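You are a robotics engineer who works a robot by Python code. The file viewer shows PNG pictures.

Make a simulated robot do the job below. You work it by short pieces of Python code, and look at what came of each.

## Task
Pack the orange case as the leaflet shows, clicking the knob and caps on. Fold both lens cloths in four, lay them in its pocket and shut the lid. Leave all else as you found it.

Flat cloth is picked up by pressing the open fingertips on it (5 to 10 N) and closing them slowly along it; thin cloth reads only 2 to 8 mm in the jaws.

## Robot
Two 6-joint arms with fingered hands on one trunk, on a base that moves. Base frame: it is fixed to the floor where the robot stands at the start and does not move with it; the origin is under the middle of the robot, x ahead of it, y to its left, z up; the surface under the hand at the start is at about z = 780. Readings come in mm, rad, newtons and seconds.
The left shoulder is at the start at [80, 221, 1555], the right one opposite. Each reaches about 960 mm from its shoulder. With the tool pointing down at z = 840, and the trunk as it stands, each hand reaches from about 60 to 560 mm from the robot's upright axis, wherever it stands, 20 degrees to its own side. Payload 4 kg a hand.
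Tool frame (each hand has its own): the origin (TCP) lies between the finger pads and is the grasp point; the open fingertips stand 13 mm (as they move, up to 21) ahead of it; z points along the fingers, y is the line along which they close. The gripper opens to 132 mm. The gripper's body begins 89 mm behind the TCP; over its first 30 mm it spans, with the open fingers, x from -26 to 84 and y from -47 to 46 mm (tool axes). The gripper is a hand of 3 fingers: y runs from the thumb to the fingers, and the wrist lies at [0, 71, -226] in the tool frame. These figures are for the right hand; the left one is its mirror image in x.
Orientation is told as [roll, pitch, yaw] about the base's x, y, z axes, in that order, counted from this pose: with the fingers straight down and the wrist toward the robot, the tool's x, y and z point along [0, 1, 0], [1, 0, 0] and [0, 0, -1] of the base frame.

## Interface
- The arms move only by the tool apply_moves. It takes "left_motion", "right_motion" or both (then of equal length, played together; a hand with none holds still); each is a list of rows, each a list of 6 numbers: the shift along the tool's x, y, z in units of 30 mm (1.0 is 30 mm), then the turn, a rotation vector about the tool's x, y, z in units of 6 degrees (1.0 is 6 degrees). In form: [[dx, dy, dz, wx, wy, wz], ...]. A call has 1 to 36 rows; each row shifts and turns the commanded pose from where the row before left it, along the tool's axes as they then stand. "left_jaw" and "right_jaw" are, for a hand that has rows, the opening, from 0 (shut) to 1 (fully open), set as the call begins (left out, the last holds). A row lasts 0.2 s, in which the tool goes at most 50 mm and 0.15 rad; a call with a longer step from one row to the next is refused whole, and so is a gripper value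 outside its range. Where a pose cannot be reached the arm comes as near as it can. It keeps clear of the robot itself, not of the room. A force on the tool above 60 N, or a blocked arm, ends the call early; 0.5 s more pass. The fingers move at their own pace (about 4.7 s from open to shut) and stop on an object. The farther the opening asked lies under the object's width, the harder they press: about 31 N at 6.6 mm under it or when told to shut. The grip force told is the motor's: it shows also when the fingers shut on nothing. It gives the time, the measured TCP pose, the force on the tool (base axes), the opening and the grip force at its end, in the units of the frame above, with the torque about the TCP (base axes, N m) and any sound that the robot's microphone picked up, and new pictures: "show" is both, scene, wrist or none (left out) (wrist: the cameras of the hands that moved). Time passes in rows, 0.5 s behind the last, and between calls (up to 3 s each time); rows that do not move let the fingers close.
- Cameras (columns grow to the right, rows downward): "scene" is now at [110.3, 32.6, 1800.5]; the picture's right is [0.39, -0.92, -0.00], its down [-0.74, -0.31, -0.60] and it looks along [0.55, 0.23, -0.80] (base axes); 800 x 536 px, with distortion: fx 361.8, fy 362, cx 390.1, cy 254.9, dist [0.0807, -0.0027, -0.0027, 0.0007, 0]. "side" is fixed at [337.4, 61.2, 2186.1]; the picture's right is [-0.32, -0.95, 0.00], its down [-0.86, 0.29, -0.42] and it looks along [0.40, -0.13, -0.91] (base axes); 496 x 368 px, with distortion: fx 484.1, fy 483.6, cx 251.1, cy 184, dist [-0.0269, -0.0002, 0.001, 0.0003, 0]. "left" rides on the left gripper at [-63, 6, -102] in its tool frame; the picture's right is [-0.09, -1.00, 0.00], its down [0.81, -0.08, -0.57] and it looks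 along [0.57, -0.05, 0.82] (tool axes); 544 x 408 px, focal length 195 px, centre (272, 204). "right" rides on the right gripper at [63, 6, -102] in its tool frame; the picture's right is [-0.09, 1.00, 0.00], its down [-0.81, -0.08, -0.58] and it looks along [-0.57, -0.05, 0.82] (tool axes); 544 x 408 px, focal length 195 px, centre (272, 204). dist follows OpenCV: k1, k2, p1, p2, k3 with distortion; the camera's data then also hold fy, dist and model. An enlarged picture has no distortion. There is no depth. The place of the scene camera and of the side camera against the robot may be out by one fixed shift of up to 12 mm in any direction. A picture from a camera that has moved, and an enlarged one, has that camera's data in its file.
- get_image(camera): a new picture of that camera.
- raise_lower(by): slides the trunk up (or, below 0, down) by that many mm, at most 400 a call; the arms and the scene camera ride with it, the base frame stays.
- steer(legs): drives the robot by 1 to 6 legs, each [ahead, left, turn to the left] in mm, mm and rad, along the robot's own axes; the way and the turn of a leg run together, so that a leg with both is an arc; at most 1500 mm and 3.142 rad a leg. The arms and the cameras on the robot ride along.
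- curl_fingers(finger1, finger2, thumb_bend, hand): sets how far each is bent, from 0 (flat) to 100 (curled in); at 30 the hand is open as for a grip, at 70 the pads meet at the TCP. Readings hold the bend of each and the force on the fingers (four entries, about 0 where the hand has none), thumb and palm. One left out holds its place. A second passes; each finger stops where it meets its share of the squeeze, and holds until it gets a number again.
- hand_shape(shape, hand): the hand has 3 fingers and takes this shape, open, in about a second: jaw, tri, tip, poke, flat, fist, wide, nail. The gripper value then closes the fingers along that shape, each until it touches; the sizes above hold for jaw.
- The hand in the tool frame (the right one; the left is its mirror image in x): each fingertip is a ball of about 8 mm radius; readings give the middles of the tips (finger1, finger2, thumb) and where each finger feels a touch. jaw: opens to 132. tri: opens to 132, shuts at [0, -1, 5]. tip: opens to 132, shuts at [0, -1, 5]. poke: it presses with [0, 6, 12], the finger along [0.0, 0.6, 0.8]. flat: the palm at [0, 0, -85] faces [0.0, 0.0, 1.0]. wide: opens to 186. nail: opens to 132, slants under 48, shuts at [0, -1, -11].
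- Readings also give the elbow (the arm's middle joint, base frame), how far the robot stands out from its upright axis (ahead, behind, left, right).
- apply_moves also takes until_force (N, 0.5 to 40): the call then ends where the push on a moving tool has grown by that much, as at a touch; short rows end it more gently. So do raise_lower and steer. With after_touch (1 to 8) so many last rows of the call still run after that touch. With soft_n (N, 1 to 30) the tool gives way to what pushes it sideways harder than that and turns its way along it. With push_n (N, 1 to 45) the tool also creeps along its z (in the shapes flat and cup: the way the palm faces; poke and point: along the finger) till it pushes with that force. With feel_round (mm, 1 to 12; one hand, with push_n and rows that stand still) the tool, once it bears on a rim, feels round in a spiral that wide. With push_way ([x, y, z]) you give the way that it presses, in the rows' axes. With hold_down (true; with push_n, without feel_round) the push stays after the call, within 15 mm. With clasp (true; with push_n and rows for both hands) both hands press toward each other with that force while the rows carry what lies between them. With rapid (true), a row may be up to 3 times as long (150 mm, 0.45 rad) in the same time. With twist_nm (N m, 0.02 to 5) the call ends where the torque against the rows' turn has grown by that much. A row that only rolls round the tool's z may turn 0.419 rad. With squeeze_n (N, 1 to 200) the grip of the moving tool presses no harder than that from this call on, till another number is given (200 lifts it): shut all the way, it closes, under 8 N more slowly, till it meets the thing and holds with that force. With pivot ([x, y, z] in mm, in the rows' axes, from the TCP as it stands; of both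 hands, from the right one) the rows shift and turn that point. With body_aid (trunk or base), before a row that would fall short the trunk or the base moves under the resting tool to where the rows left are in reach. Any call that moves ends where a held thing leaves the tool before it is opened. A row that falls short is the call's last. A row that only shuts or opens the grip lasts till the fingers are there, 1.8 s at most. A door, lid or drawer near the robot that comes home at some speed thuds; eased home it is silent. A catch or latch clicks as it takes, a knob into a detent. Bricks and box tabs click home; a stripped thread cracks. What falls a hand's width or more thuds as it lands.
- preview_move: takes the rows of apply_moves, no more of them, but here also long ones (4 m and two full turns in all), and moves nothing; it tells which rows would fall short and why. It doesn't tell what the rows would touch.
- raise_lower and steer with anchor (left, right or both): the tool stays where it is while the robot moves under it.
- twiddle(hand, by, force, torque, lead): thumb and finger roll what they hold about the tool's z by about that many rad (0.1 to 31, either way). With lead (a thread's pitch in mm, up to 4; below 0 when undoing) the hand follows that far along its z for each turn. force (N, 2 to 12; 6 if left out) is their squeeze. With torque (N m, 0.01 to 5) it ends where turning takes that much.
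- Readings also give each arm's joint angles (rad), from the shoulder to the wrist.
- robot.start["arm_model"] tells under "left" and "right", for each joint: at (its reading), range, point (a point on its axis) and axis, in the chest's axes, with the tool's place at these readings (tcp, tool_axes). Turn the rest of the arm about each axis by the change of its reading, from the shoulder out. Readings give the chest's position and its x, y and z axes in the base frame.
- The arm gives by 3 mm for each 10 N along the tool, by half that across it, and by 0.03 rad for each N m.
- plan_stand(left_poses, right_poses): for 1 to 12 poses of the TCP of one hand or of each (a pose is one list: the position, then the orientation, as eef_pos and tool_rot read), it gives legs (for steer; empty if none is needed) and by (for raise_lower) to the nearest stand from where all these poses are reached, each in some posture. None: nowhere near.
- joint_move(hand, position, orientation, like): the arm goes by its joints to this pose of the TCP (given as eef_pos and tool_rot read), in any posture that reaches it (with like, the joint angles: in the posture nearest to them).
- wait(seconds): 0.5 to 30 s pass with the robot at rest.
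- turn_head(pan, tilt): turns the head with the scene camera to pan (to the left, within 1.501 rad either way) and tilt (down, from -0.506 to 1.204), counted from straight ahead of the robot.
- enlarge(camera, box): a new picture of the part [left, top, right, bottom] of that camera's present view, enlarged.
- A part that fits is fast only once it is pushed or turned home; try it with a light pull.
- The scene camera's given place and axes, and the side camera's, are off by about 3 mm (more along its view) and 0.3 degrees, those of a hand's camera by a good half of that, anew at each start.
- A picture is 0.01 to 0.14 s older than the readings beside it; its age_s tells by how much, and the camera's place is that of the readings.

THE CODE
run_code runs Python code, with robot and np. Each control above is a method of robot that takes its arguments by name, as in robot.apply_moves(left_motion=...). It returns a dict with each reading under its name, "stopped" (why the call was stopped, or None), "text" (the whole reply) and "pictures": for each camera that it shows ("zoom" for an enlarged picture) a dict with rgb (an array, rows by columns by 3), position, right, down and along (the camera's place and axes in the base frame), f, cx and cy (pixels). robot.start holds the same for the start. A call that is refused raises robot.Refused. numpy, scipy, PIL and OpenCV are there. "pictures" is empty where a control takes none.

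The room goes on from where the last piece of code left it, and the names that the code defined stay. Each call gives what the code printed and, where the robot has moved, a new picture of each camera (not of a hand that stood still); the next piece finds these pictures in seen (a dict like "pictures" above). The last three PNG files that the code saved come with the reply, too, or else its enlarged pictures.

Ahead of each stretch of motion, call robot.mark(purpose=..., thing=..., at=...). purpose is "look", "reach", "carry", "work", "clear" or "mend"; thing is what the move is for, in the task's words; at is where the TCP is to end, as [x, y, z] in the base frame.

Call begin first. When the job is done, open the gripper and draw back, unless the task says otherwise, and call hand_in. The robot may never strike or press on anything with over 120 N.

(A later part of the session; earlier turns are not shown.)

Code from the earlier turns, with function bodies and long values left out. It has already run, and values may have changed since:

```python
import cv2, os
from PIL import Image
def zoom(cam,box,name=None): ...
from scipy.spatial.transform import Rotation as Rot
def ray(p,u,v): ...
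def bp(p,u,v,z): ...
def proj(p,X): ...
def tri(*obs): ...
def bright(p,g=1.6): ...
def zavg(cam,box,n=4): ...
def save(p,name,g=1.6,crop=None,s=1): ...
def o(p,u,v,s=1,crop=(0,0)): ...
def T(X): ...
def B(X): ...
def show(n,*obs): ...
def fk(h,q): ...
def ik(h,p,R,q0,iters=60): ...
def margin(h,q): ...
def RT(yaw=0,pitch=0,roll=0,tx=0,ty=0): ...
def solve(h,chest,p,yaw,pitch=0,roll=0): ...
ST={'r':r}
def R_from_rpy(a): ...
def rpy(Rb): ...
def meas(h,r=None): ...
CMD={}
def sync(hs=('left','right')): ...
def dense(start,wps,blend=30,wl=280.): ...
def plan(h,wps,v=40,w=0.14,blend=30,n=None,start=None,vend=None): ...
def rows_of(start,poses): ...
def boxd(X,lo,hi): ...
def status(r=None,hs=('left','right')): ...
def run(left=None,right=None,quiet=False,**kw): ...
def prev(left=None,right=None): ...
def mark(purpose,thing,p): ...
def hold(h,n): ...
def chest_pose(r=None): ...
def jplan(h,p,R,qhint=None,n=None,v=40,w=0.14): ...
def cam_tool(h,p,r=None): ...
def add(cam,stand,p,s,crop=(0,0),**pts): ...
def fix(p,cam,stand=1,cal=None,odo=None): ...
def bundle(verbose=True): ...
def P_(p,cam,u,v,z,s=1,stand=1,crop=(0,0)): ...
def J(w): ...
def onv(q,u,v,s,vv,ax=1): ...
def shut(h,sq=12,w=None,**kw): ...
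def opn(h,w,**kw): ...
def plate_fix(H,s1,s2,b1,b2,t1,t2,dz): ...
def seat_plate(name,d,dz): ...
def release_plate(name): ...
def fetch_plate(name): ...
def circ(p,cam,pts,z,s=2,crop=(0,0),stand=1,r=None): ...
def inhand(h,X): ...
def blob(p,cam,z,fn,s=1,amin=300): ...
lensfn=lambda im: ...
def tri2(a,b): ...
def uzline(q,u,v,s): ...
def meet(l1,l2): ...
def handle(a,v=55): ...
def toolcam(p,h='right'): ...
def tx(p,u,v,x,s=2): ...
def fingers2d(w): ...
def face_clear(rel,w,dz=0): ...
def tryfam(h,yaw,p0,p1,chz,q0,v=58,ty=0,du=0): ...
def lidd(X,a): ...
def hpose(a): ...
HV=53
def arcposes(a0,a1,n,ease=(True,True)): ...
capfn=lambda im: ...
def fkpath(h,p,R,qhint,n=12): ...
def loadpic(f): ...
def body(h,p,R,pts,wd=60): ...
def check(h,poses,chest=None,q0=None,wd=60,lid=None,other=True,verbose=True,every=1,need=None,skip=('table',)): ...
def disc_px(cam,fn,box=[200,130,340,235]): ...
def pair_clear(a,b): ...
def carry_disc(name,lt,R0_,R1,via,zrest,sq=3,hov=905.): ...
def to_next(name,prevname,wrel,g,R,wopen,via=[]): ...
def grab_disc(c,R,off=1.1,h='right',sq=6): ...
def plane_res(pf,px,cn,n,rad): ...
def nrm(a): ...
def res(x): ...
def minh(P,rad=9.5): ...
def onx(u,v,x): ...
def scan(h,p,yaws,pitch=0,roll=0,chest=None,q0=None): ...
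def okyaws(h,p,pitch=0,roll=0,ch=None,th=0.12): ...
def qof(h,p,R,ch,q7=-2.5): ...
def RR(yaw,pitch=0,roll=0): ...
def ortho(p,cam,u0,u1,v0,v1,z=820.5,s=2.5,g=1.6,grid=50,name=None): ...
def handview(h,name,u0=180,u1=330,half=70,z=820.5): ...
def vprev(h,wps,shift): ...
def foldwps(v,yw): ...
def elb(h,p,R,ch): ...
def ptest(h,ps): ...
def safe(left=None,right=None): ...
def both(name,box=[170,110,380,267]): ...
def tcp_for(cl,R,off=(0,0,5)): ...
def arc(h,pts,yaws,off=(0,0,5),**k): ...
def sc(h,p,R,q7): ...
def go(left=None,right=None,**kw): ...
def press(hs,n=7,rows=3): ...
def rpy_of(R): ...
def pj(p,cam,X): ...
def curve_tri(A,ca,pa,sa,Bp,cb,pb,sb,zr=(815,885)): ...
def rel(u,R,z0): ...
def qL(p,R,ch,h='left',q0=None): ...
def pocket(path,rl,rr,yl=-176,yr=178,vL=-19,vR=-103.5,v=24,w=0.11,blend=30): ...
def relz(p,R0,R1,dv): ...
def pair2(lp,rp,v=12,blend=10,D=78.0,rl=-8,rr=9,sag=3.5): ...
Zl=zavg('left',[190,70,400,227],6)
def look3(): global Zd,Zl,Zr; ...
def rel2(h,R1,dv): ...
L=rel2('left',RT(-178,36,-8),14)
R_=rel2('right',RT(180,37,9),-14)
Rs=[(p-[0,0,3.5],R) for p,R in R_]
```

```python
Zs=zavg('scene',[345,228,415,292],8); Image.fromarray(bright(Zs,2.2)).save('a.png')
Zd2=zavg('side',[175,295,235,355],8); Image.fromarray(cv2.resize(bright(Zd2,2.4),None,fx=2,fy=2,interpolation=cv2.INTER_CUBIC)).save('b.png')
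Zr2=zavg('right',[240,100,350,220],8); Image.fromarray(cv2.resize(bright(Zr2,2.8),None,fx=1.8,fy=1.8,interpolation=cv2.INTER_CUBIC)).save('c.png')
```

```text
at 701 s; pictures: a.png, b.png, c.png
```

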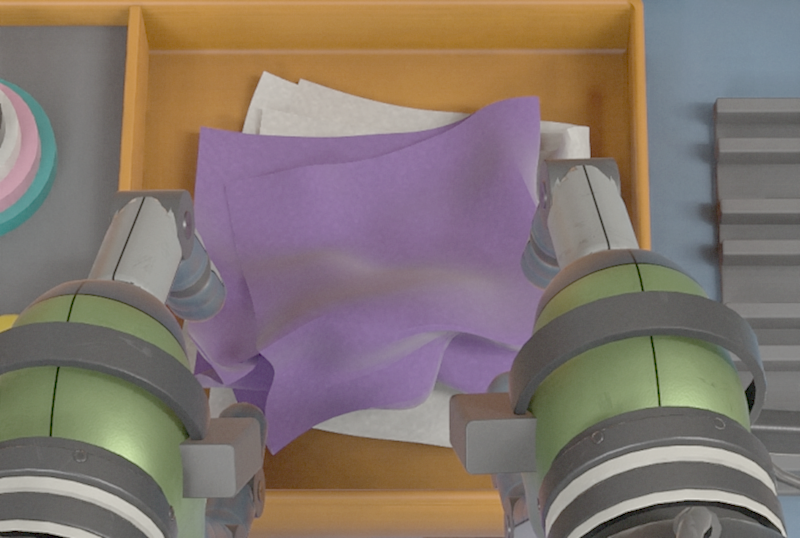

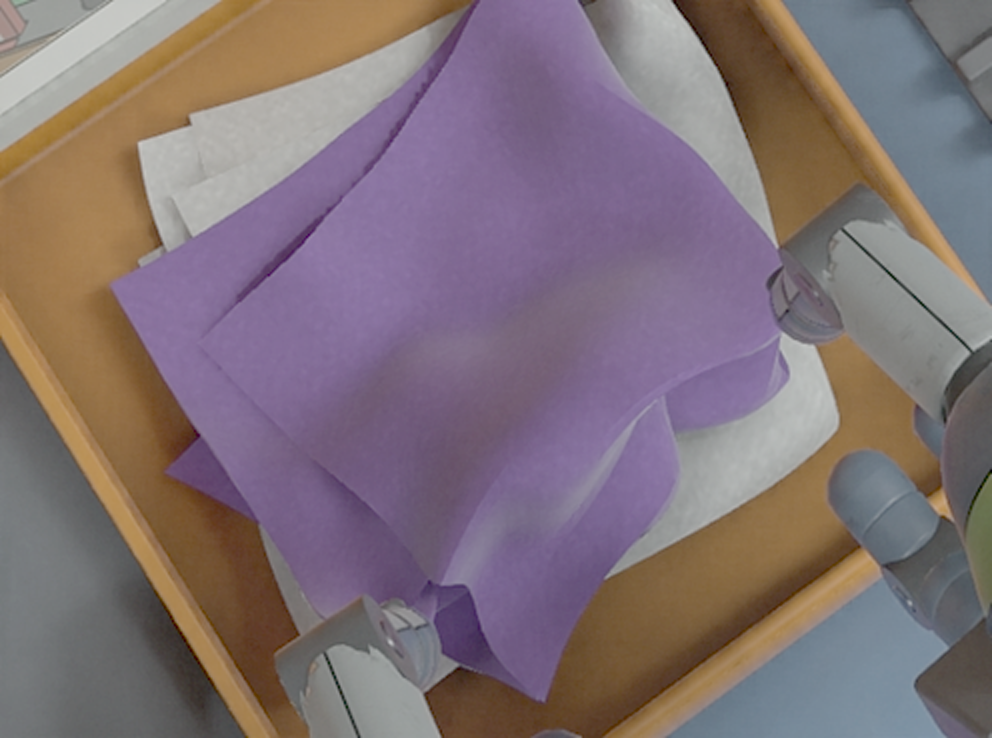

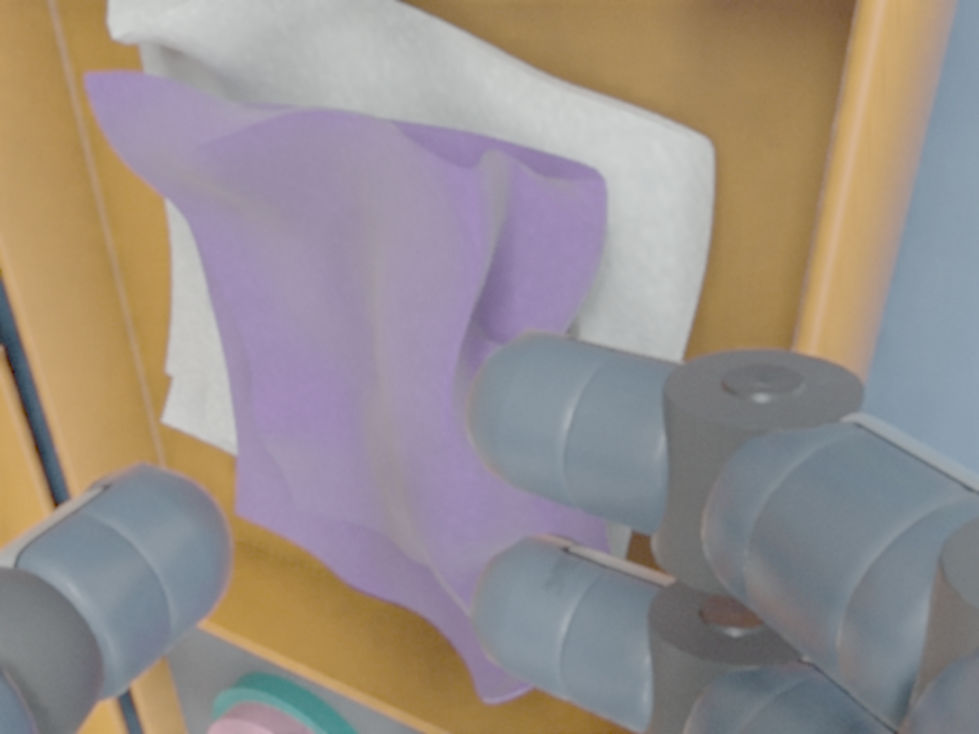

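```python
Ls=lambda x,y:(Zl,'left',1,x,y,1.8); Ss=lambda x,y:(Zs,'scene',1,x,y,1); Ds=lambda x,y:(Zd2,'side',1,x,y,2); Rs_=lambda x,y:(Zr2,'right',1,x,y,1.8)
def t2(n,a,b):
    X,e=tri2(a,b); print(n,X.round(),e); return X
t2('top layer near nose',Ls(164,375),Ss(273,453))
t2('top layer ridge kink',Ls(329,357),Ss(259,353))
t2('lower ridge apex',Ls(300,321),Ss(260,360))
t2('lower belly',Ls(268,178),Ss(194,372))
t2('far lower corner',Ls(599,146),Ss(201,128))
t2('far top corner',Ls(527,189),Ds(200,343))
t2('near top corner',Ls(479,97),Ds(166,472))
t2('far fold corner',Rs_(86,73),Ss(540,97))
t2('right ridge end',Ls(315,671),Rs_(492,152))
t2('right ridge end2',Ds(778,338),Rs_(492,152))
t2('right belly',Ds(790,372),Rs_(603,180))
t2('mid junction',Ds(664,395),Ss(447,333))
t2('mid junction2',Ls(320,562),Ss(447,333))
t2('mid belly',Ls(245,535),Ss(425,400))
```

```text
top layer near nose [506. -26. 854.] [2.4, 2.4]
top layer ridge kink [535. -21. 868.] [2.4, 2.4]
lower ridge apex [539. -21. 853.] [1.4, 1.4]
lower belly [541.   2. 836.] [0.3, 0.3]
far lower corner [632.   4. 840.] [1.0, 1.0]
far top corner [614.  -5. 838.] [0.2, 0.2]
near top corner [595.  16. 836.] [0.0, 0.0]
far fold corner [ 642. -115.  846.] [0.5, 0.5]
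right ridge end [ 543. -122.  862.] [4.0, 4.0]
right ridge end2 [ 543. -113.  847.] [5.1, 5.1]
right belly [ 534. -108.  834.] [0.2, 0.2]
mid junction [541. -83. 866.] [0.7, 0.7]
mid junction2 [545. -83. 861.] [1.4, 1.4]
mid belly [527. -76. 851.] [2.9, 2.9]
at 701 s; pictures: none, as the robot has not moved
```

```python
tl=np.array(ST['r']['left_fingertips']); tr=np.array(ST['r']['right_fingertips']); print(tl,tr)
fL=tl[:2].mean(0); fR=tr[:2].mean(0)
RLp=RT(-179,24,-3); RRp=RT(180,24,3)
def fp(u,z): return (tcp_for((u,-33,z),RLp,fL),RLp),(tcp_for((u+2,-101,z+3),RRp,fR),RRp)
wps=[fp(550,905),fp(550,880)]
L=plan('left',[w[0] for w in wps],v=16,w=0.07,blend=14); R_=plan('right',[w[1] for w in wps],v=16,w=0.07,blend=14,n=len(L))
wp2=[fp(543,860),fp(537,848),fp(536,840)]
L2=plan('left',[w[0] for w in wp2],v=5,blend=6,start=L[-1]); R2=plan('right',[w[1] for w in wp2],v=5,blend=6,start=R_[-1])
print(len(L),len(R_),len(L2),len(R2))
check('left',L+L2,wd=25); check('right',[(p-[0,0,3],R) for p,R in R_+R2],wd=25); pair_clear(L+L2,R_+R2)
print(ptest('left',L+L2),ptest('right',R_+R2))
```

```text
[[-11.9  19.5   5.6]
 [ 11.7  20.2   5.9]
 [  0.3 -21.5   3.9]] [[ 12.2  19.2   5.1]
 [-12.3  20.2   5.3]
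 [ -0.8 -22.3   3.8]]
8 8 11 11
left 19 rows; ikerr 0.0 margin 0.82 dq 0.16 {'table': (9, 'tip'), 'front': (4, 'finger'), 'div': (34, 'finger'), 'parts': (37, 'cam'), 'other': (28, 'wrist')} q [-0.47 -0.08  0.    1.37 -1.09 -0.44 -1.83]
right 19 rows; ikerr 0.0 margin 0.88 dq 0.13 {'table': (9, 'tip'), 'front': (3, 'finger'), 'rwall': (21, 'finger'), 'other': (33, 'wrist')} q [-0.61  0.    0.    1.28 -1.17 -0.55 -1.71]
arms clear by -17
ok ok
at 701 s; pictures: scene, side
```

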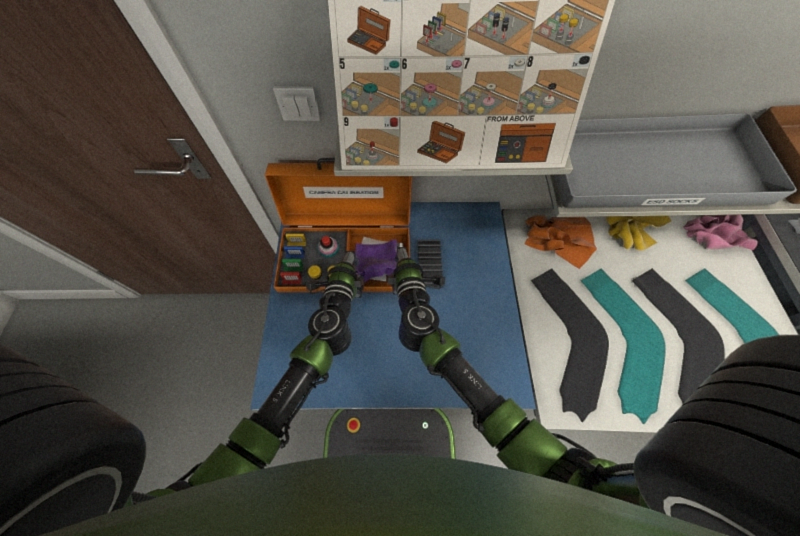

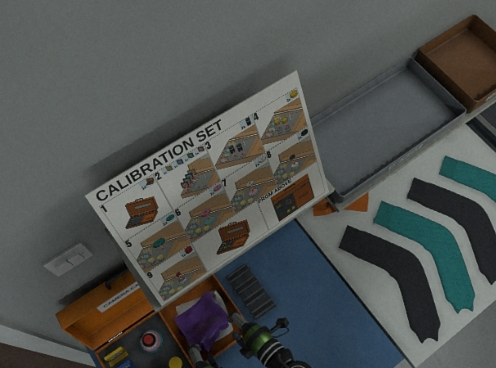

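```python
RLp=RT(-178,22,-9); RRp=RT(180,22,9)
def fp(u,z): return (tcp_for((u,-31,z),RLp,fL),RLp),(tcp_for((u+2,-102,z+3),RRp,fR),RRp)
wps=[fp(548,905),fp(550,880)]
L=plan('left',[w[0] for w in wps],v=16,w=0.07,blend=14); R_=plan('right',[w[1] for w in wps],v=16,w=0.07,blend=14,n=len(L))
wp2=[fp(544,861),fp(538,849),fp(537,841)]
L2=plan('left',[w[0] for w in wp2],v=5,blend=6,start=L[-1]); R2=plan('right',[w[1] for w in wp2],v=5,blend=6,start=R_[-1])
check('left',L+L2,wd=25,need=3); check('right',[(p-[0,0,3],R) for p,R in R_+R2],wd=25,need=3); assert pair_clear(L+L2,R_+R2)>12
mark('reach','purple lens cloth',L[-1][0])
go(L,R_)
mark('work','purple lens cloth',L2[-1][0])
r=run(L2,R2,until_force=5)
for h in ('left','right'):
    p,R=meas(h); print(np.array(ST['r'][h+'_fingertips'])@R.T+p)
look3()
```

```text
left 18 rows; ikerr 0.0 margin 0.67 dq 0.21 {'table': (9, 'tip'), 'front': (5, 'finger'), 'div': (29, 'finger'), 'parts': (29, 'cam')} q [-0.39 -0.09  0.    1.39 -0.83 -0.34 -2.03]
right 18 rows; ikerr 0.0 margin 0.87 dq 0.16 {'table': (9, 'tip'), 'front': (4, 'finger'), 'rwall': (16, 'finger')} q [-0.53 -0.02  0.    1.31 -0.99 -0.42 -1.83]
arms clear by 27
left at [566.03 -28.29 893.9 ] cmd-err [-0.28  1.23  1.29] [-0.12  0.07  0.16] F [ 2.19 -0.35 -0.8 ] w 25.2 g 0.1
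right at [ 569.52 -103.14  891.5 ] cmd-err [ 1.17 -0.27 -3.63] [-0.38  0.23  0.17] F [0.  0.  1.2] w 26.0 g 0.1
t 703.1 chest z 1537.5 stopped: None ["left joints allow a turn about the tool's z of: [0.0, -5.76]", "right joints allow a turn about the tool's z of: [5.585, -0.175]"]
left at [553.12 -28.44 854.8 ] cmd-err [-0.18  1.07  1.19] [-0.12  0.07  0.21] F [ 2.06 -1.46 -1.  ] w 25.2 g 0.1
right at [ 555.95 -103.4   852.  ] cmd-err [ 0.61 -0.54 -4.13] [-0.38  0.23  0.17] F [-0.2  -0.67  2.3 ] w 26.4 g 0.1
t 705.7 chest z 1537.5 stopped: None ["left joints allow a turn about the tool's z of: [0.0, -5.76]", "right joints allow a turn about the tool's z of: [5.585, -0.175]"]
[[537.34 -18.33 840.59]
 [536.28 -41.7  843.83]
 [574.53 -28.52 859.19]]
[[ 540.73 -114.79  838.5 ]
 [ 538.38  -90.55  841.35]
 [ 578.   -101.92  856.89]]
at 706 s; pictures: scene, right, left, side, a.png, c.png, b.png
```

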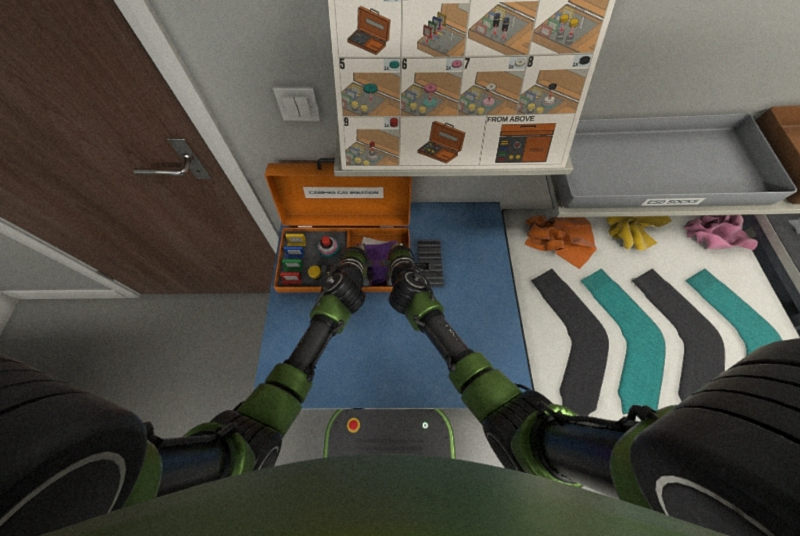

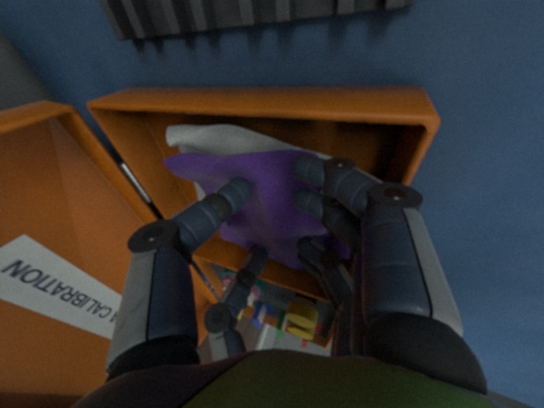

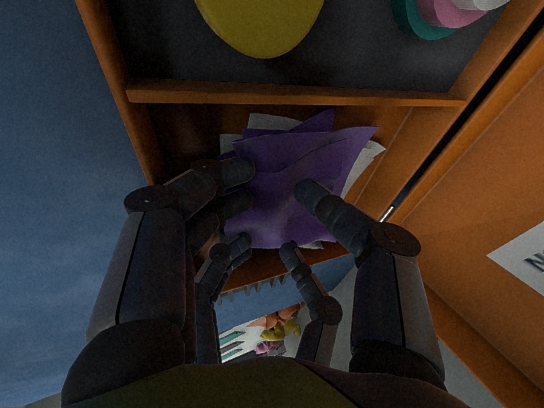

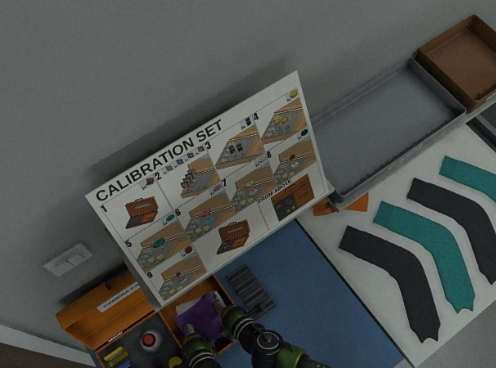

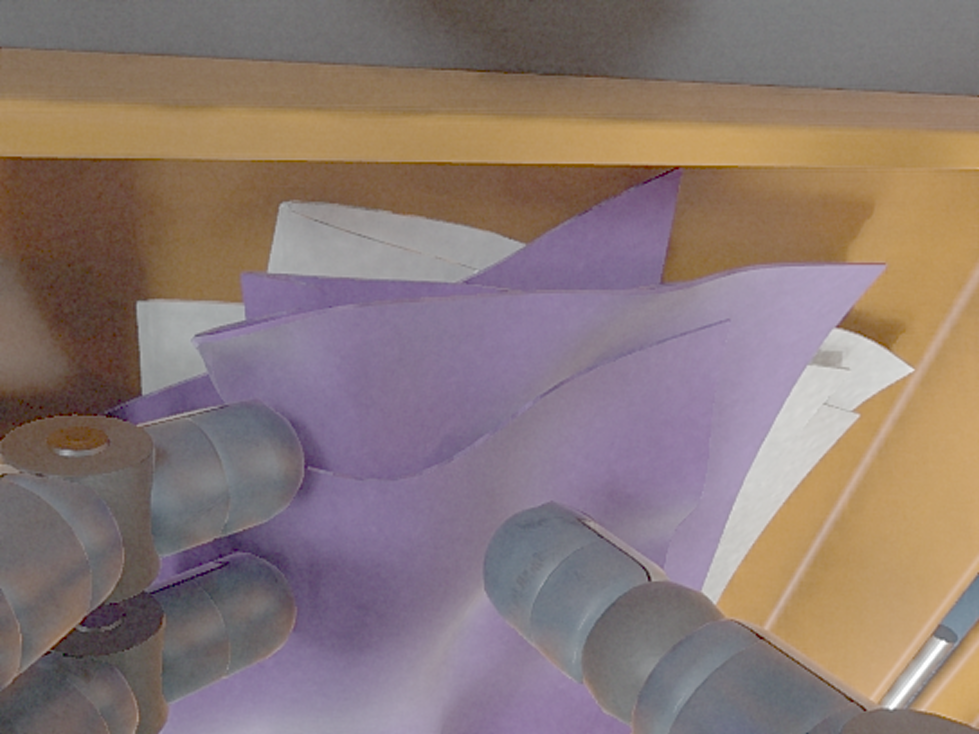

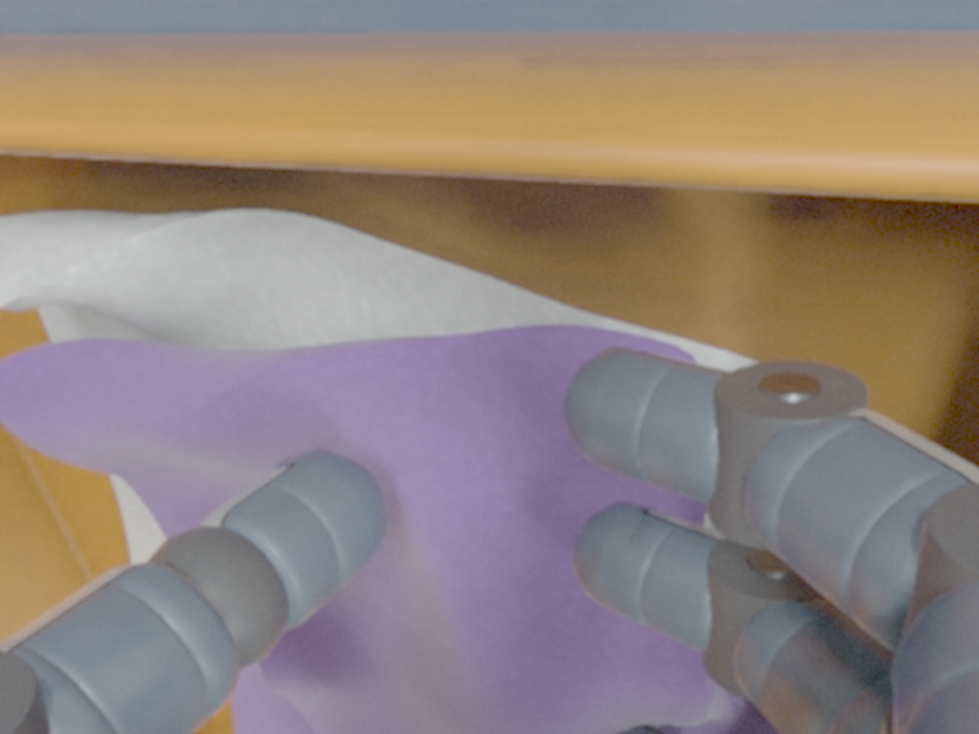

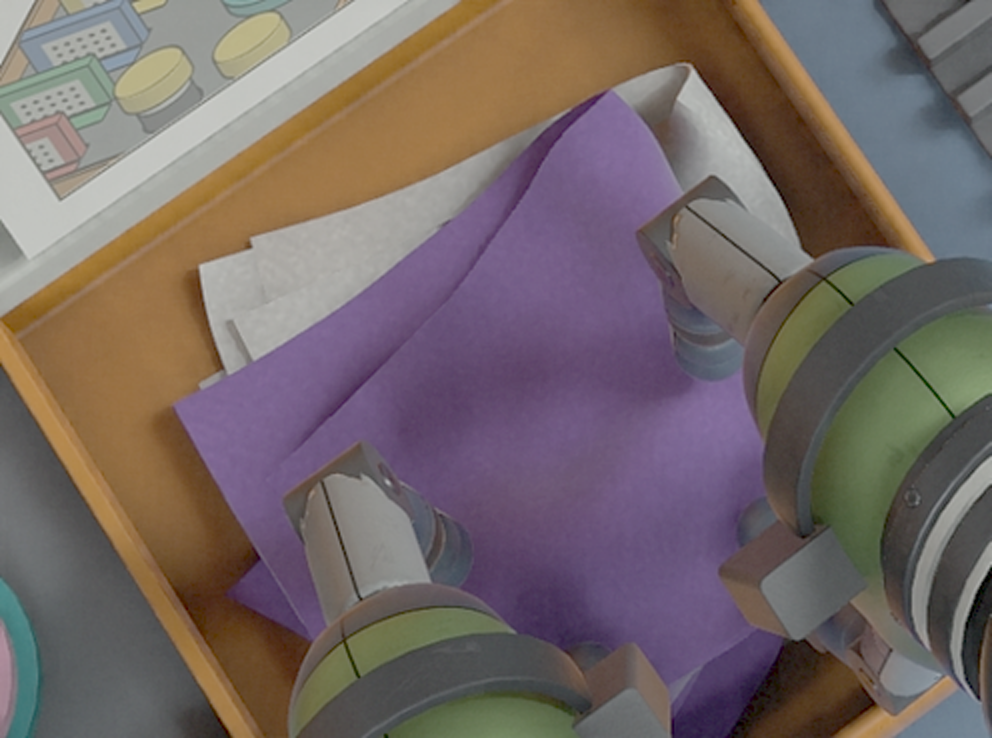

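```python
pl,Rl_=CMD['left']; pr,Rr_=CMD['right']
L=plan('left',[(pl+[-1,2,30],Rl_),(pl+[-30,45,95],RT(-176,22,-9))],v=20,blend=20)
R_=plan('right',[(pr+[-1,-1,30],Rr_),(pr+[-25,-25,100],RT(180,26,9))],v=20,blend=20,n=len(L))
check('left',L,wd=25,need=3); check('right',R_,wd=25,need=3); pair_clear(L,R_)
mark('clear','purple lens cloth',L[-1][0])
go(L,R_)
Zs=zavg('scene',[345,228,415,292],8); Image.fromarray(bright(Zs,2.2)).save('a.png')
Zd2=zavg('side',[170,290,235,355],8); Image.fromarray(cv2.resize(bright(Zd2,2.4),None,fx=2,fy=2,interpolation=cv2.INTER_CUBIC)).save('b.png')
Zl=zavg('left',[200,90,400,240],6); Zr=zavg('right',[200,70,400,220],6)
Image.fromarray(cv2.resize(np.hstack([bright(Zl,2.8),bright(Zr,2.6)]),None,fx=1.5,fy=1.5,interpolation=cv2.INTER_CUBIC)).save('c.png')
```

```text
left 8 rows; ikerr 0.0 margin 0.46 dq 0.1 {'table': (17, 'tip'), 'front': (13, 'finger'), 'div': (32, 'finger'), 'parts': (37, 'cam'), 'other': (34, 'tip')} q [-0.29 -0.26  0.    1.84 -0.36 -0.53 -2.54]
right 8 rows; ikerr 0.0 margin 0.8 dq 0.09 {'table': (20, 'tip'), 'front': (15, 'finger'), 'rwall': (20, 'finger'), 'other': (33, 'tip')} q [-0.52 -0.2   0.    1.77 -0.72 -0.56 -2.19]
arms clear by 28
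left at [523.26  16.37 949.2 ] cmd-err [-0.04  0.89  0.59] [-0.03 -0.05  0.02] F [ 2.69 -1.13 -1.  ] w 25.2 g 0.1
right at [ 531.55 -127.66  952.  ] cmd-err [ 1.2   0.21 -4.13] [-0.37  0.22  0.14] F [-0.21 -0.35  1.6 ] w 25.6 g 0.0
t 708.1 chest z 1537.5 stopped: None ["left joints allow a turn about the tool's z of: [0.0, -2.618]", "right joints allow a turn about the tool's z of: [5.585, -0.175]"]
at 708 s; pictures: scene, right, left, side, a.png, b.png, c.png
```

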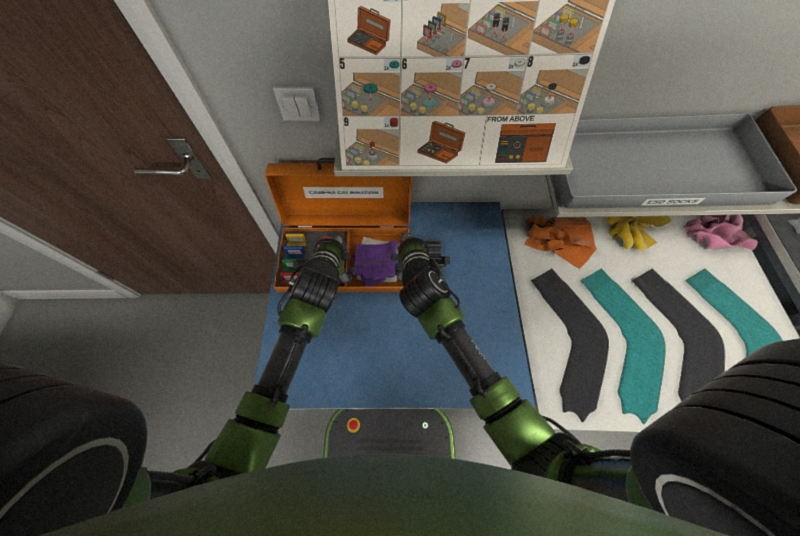

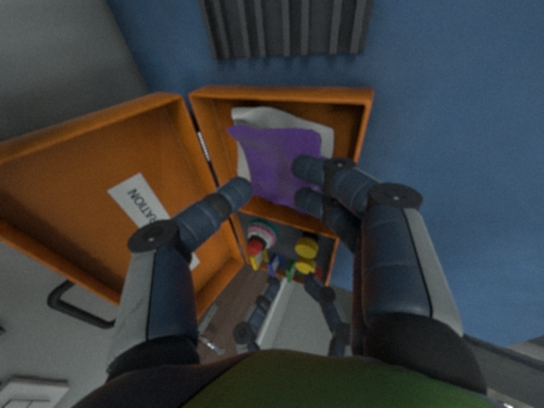

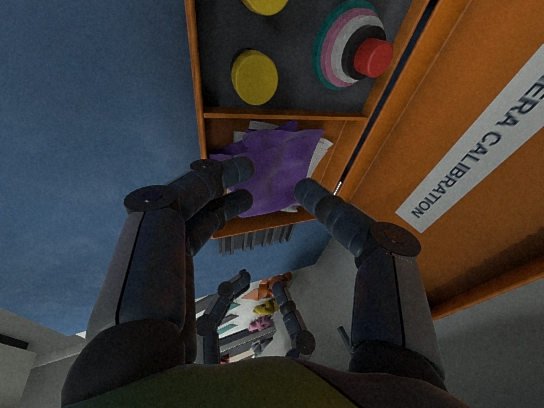

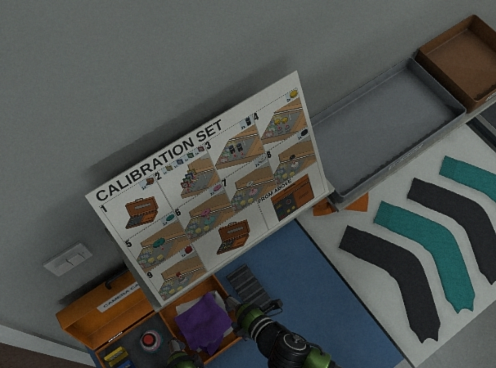

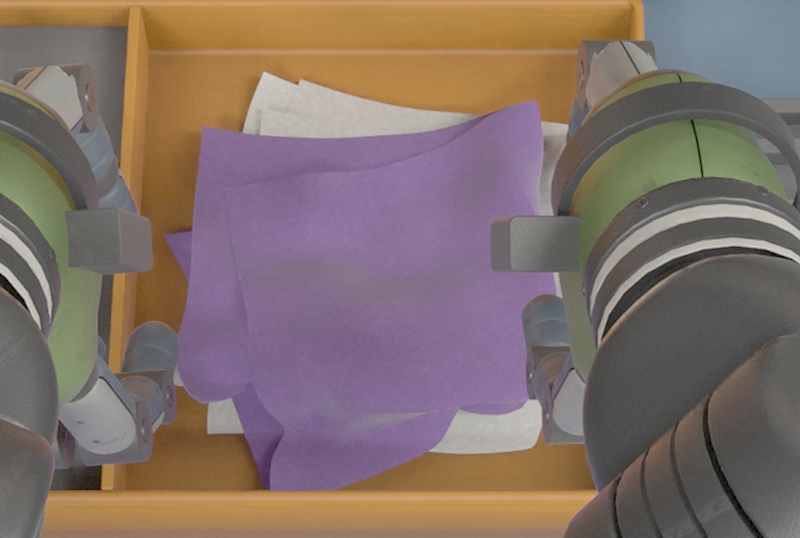

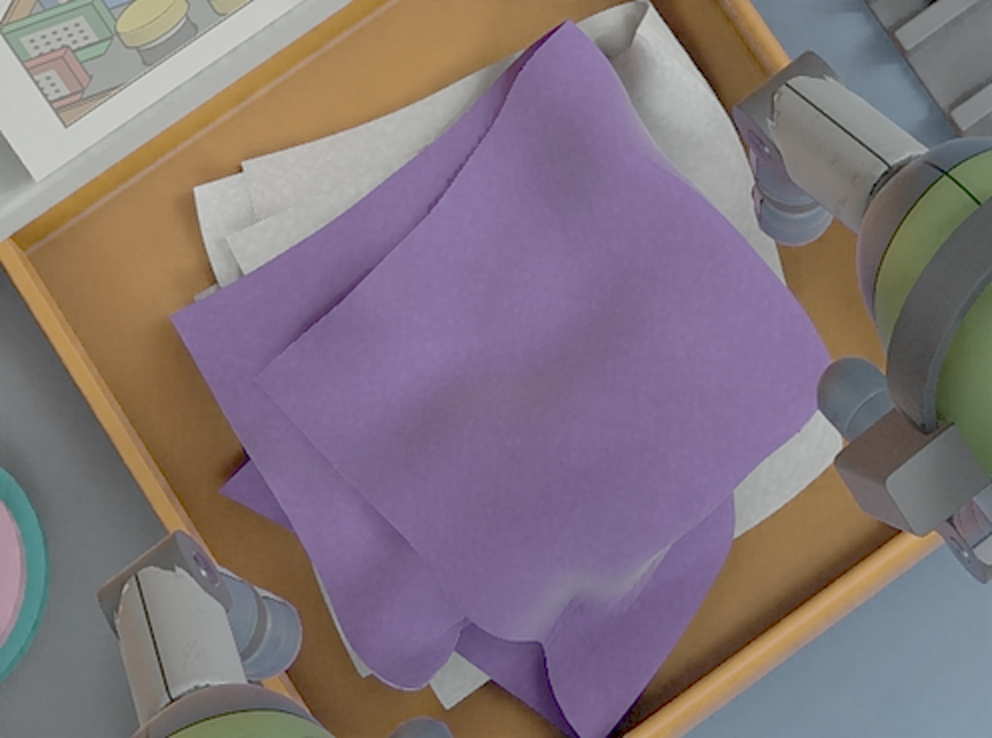

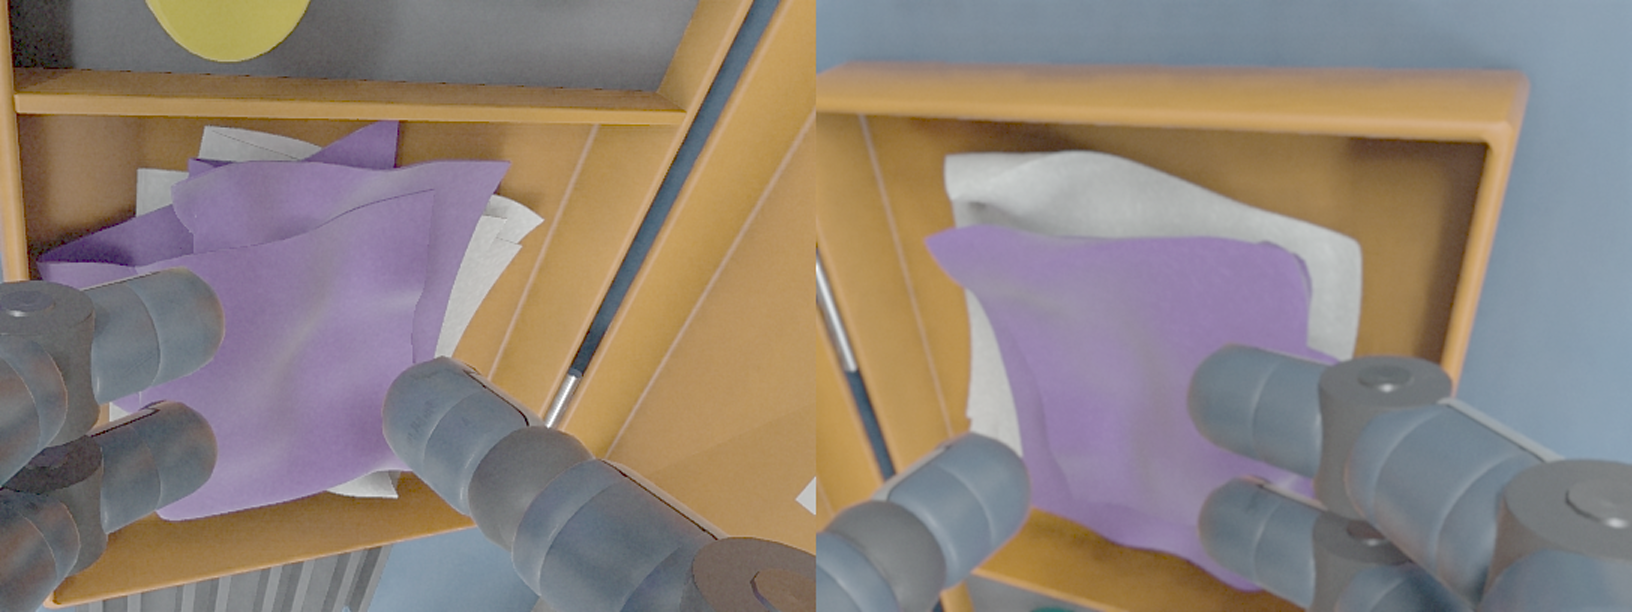

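```python
Zl2=zavg('left',[190,130,270,190],10); Image.fromarray(cv2.resize(bright(Zl2,3.2),None,fx=1.5,fy=1.5,interpolation=cv2.INTER_CUBIC)).save('a.png')
t2('nose',(Zl,'left',1,37,262,1.5),(Zs,'scene',1,272,490,1))
t2('kink',(Zl,'left',1,135,268,1.5),(Zs,'scene',1,285,428,1))
t2('far fold corner',(Zr,'right',1,925-816,240,1.5),(Zs,'scene',1,537,101,1))
t2('far lower',(Zl,'left',1,511,161,1.5),(Zs,'scene',1,203,127,1))
Zk=zavg('left',[200,0,410,130],6); Image.fromarray(cv2.resize(bright(Zk,2.4),None,fx=1.7,fy=1.7,interpolation=cv2.INTER_CUBIC)).save('b.png')
Zq=zavg('scene',[330,0,610,175],4); Image.fromarray(cv2.resize(bright(Zq,1.2),None,fx=1.6,fy=1.6,interpolation=cv2.INTER_CUBIC)).save('c.png')
```

```text
nose [499. -25. 833.] [0.3, 0.3]
kink [525. -29. 831.] [2.2, 2.2]
far fold corner [ 637. -114.  851.] [0.6, 0.6]
far lower [636.   4. 837.] [2.1, 2.1]
at 708 s; pictures: a.png, b.png, c.png
```

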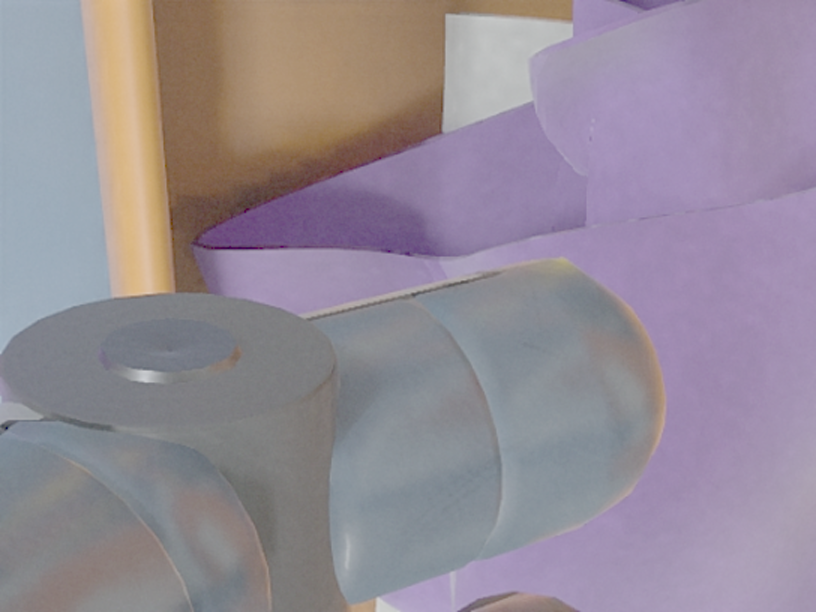

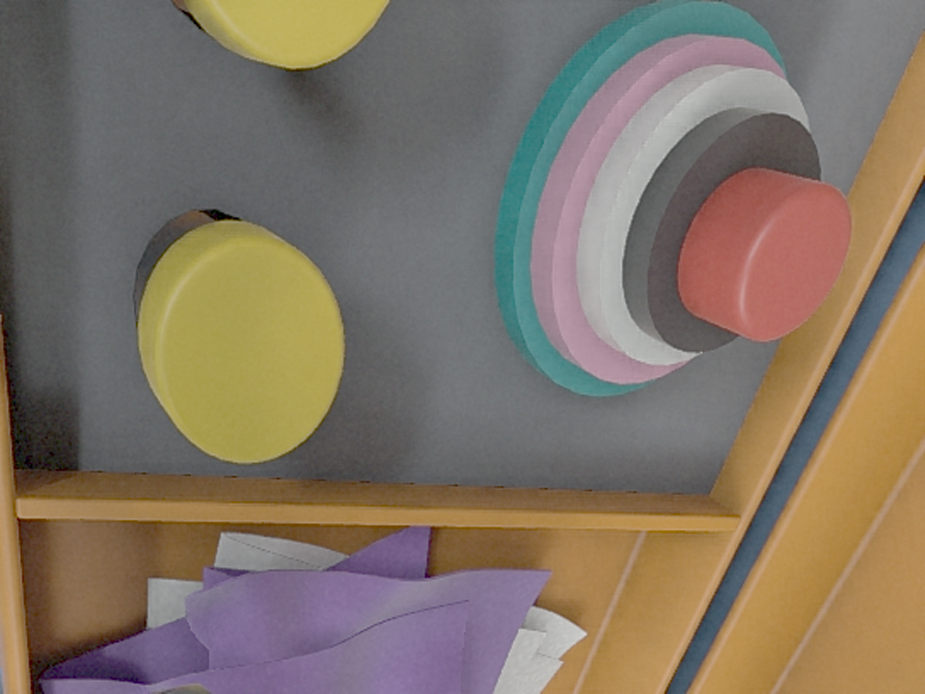

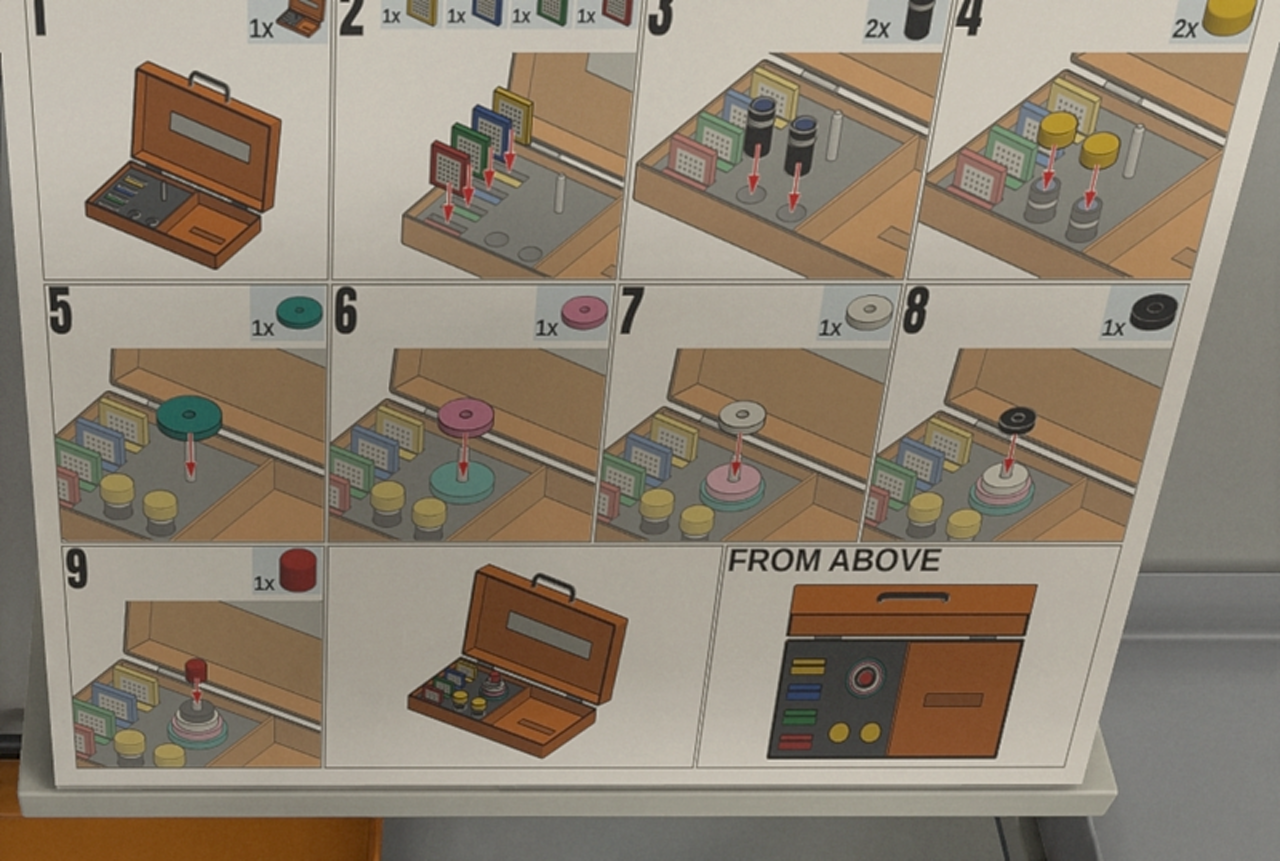

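```python
Zh=zavg('scene',[295,140,365,187],6); im=np.ascontiguousarray(bright(Zh,1.8))
x,y=pj(Zh,'scene',handle(99.4,HV)); cv2.drawMarker(im,(int(x),int(y)),(0,255,0),cv2.MARKER_CROSS,14,1); Image.fromarray(im).save('a.png')
print(handle(99.4,HV),hpose(99.4)[0])
ph,Rh=hpose(99.4)
Lpark=plan('left',[((470,120,985),RT(-168,18,-7)),((380,300,965),RT(-150,10,-3))],v=40,blend=60)
Rap=plan('right',[((560,-60,1000),RT(180,30,3,ty=3)),((615,60,1050),RT(180,38,ty=7)),((690,67,1092),RT(180,48,ty=7)),(ph-22*Rh[:,2],Rh)],v=26,blend=25)
print(len(Lpark),len(Rap))
check('left',Lpark,wd=25); check('right',Rap,wd=24); pair_clear(Lpark,Rap)
arc=arcposes(99.4,4,17)
pair_clear([Lpark[-1]],Rap+[hpose(99.4)]+arc)
print(ptest('left',Lpark),ptest('right',Rap+[hpose(99.4)]))
```

```text
[ 742.22   53.   1068.43] [ 740.92   53.24 1069.93]
10 16
left 10 rows; ikerr 0.0 margin -0.37 dq 0.13 {} q [ 0.71 -0.4   0.    2.08  0.3  -0.9  -3.37]
right 16 rows; ikerr 0.0 margin 0.8 dq 0.09 {'shelf': (11, 'cam'), 'leaflet': (39, 'cam'), 'brk2': (3, 'cam'), 'lid': (10, 'tip'), 'other': (-48, 'wrist')} q [-0.76  0.59  0.    0.98 -1.37 -0.86 -1.8 ]
arms clear by 99
arms clear by 95
hort: row 6, 7, 8, 9, 10 (row 6: joint 6 at its end (1 is at the shoulder); short by 31. short: row 6, 7, 8, 9, 10, 11 (row 6: the arm would meet the other arm; short by 15.0 mm
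at 708 s; pictures: scene, side, a.png
```

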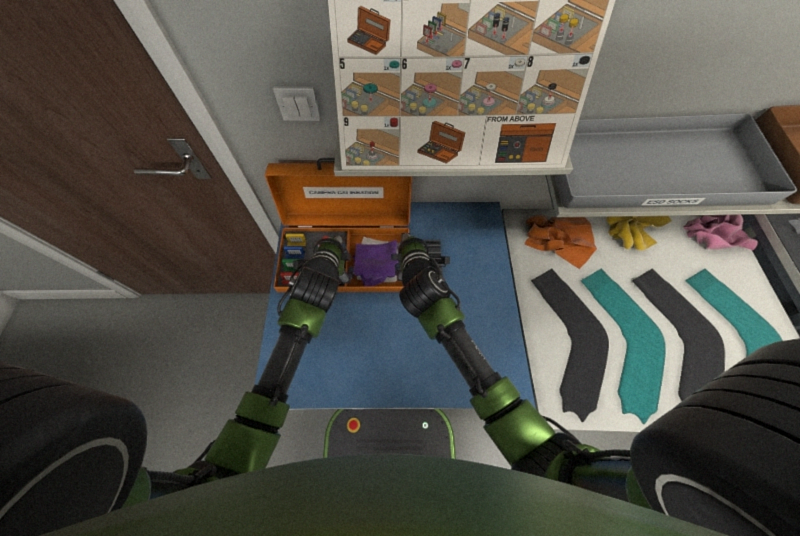

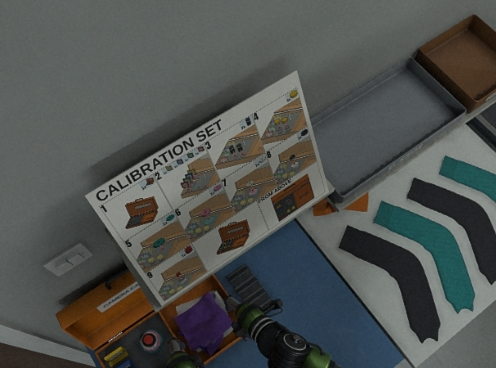

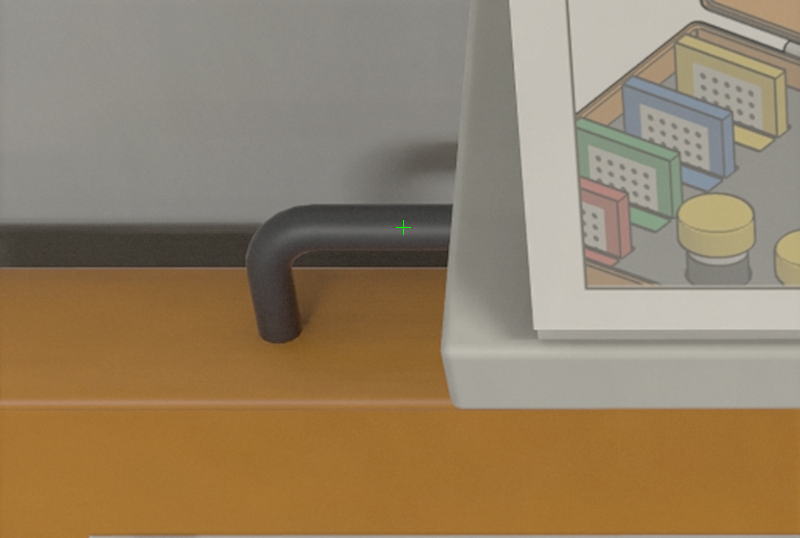

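```python
for (pp,yaw,pit,rol) in [((420,290,975),-110,10,0),((420,290,975),-125,15,0),((440,280,985),-140,25,0),((450,280,990),-165,35,0),((450,280,990),-176,40,-5),((480,400,930),-110,10,0)]:
    mid=(np.array([490,120,990.]),Rot.from_matrix([CMD['left'][1],RT(yaw,pit,rol)]).mean(weights=[0.55,0.45]).as_matrix())
    Lp=plan('left',[mid,(pp,RT(yaw,pit,rol))],v=40,blend=60)
    print(pp,yaw,pit,end=' '); check('left',Lp,wd=25); print('   ',ptest('left',Lp)[:100])
```

```text
(420, 290, 975) -110 10 left 11 rows; ikerr 0.0 margin 0.49 dq 0.1 {} q [ 0.37 -0.29  0.    2.05 -0.5  -1.15 -2.17]
    ok
(420, 290, 975) -125 15 left 10 rows; ikerr 0.0 margin 0.47 dq 0.11 {} q [ 0.46 -0.37  0.    2.08 -0.3  -0.88 -2.46]
    ok
(440, 280, 985) -140 25 left 9 rows; ikerr 0.0 margin 0.13 dq 0.13 {} q [ 0.52 -0.44  0.    2.07  0.04 -0.57 -2.87]
    hort: row 7, 8, 9 (row 7: the arm would meet the robot's body; short by 34.0 mm and 0.07
(450, 280, 990) -165 35 left 9 rows; ikerr 0.0 margin -1.17 dq 0.35 {} q [ 0.71 -0.45  0.    1.99  1.1  -0.58 -4.17]
    hort: row 5, 6, 7, 8, 9 (row 5: joint 6 at its end (1 is at the shoulder); short by 37.0
(450, 280, 990) -176 40 left 9 rows; ikerr 0.0 margin -1.54 dq 0.43 {} q [ 0.86 -0.41  0.    1.91  1.4  -0.88 -4.54]
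    hort: row 3, 4, 5, 6, 7, 8, 9 (row 3: joint 6 at its end (1 is at the shoulder); short b
(480, 400, 930) -110 10 left 13 rows; ikerr 0.0 margin 0.52 dq 0.11 {} q [ 0.59 -0.02  0.    1.66 -0.39 -0.96 -2.34]
    ok
at 708 s; pictures: scene, side
```

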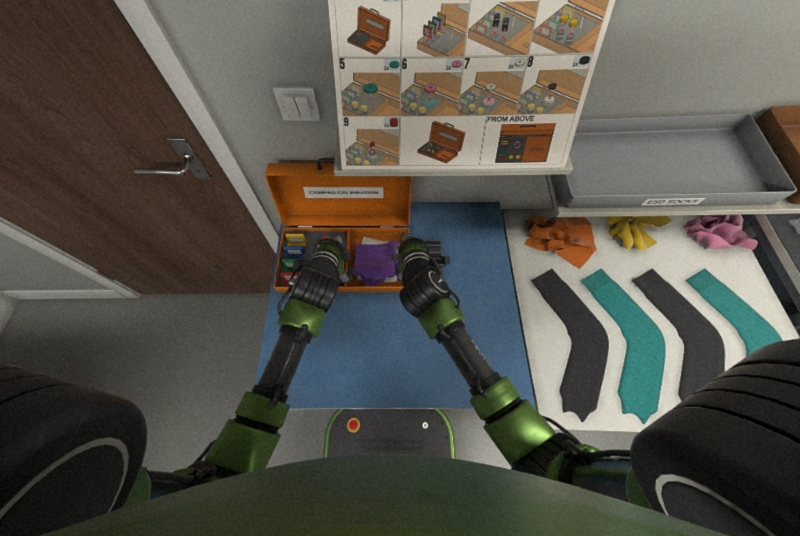

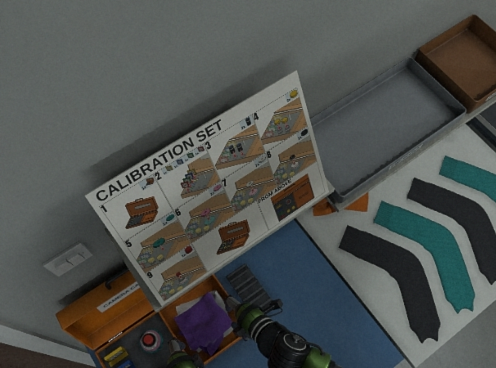

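```python
pp,Rp=(440,330,970),RT(-110,10)
mid=(np.array([490,130,990.]),Rot.from_matrix([CMD['left'][1],Rp]).mean(weights=[0.55,0.45]).as_matrix())
Lpark=plan('left',[mid,(pp,Rp)],v=40,blend=60)
check('left',Lpark,wd=132,need=15); check('right',Rap,wd=24,other=False,need=2)
assert pair_clear(Lpark,Rap)>30
pair_clear([Lpark[-1]],[hpose(99.4)]+arc)
mark('reach','lid',Rap[-1][0])
go(Lpark,Rap,left_jaw=1.0)
Zr=zavg('right',[170,110,380,267],4); Image.fromarray(cv2.resize(bright(Zr,2.4),None,fx=1.6,fy=1.6,interpolation=cv2.INTER_CUBIC)).save('a.png')
Zh=zavg('scene',[280,130,380,230],4); Image.fromarray(bright(Zh,1.8)).save('b.png')
p,R=meas('right'); print('handle in tool frame',R.T@(handle(99.4,HV)-p))
```

```text
left 11 rows; ikerr 0.0 margin 0.51 dq 0.1 {} q [ 0.47 -0.2   0.    1.95 -0.44 -1.11 -2.26]
right 16 rows; ikerr 0.0 margin 0.8 dq 0.09 {'shelf': (11, 'cam'), 'leaflet': (39, 'cam'), 'brk2': (3, 'cam'), 'lid': (10, 'tip')} q [-0.76  0.59  0.    0.98 -1.37 -0.86 -1.8 ]
arms clear by 51
arms clear by 67
left at [439.34 330.75 969.7 ] cmd-err [-0.66  0.75 -0.3 ] [-0.12  0.24  0.24] F [-0.11 -0.7  -0.8 ] w 132.0 g 0.0
right at [ 728.41   56.57 1080.8 ] cmd-err [ 1.82  0.64 -5.61] [-0.17  0.21 -0.17] F [-0.32 -1.05  1.9 ] w 25.6 g 0.0
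t 712.7 chest z 1537.5 stopped: None ["left joints allow a turn about the tool's z of: [0.524, -1.396]", "right joints allow a turn about the tool's z of: [1.047, -0.698]"]
handle in tool frame [ 1.22 -2.38 18.69]
at 713 s; pictures: scene, right, left, side, a.png, b.png
```

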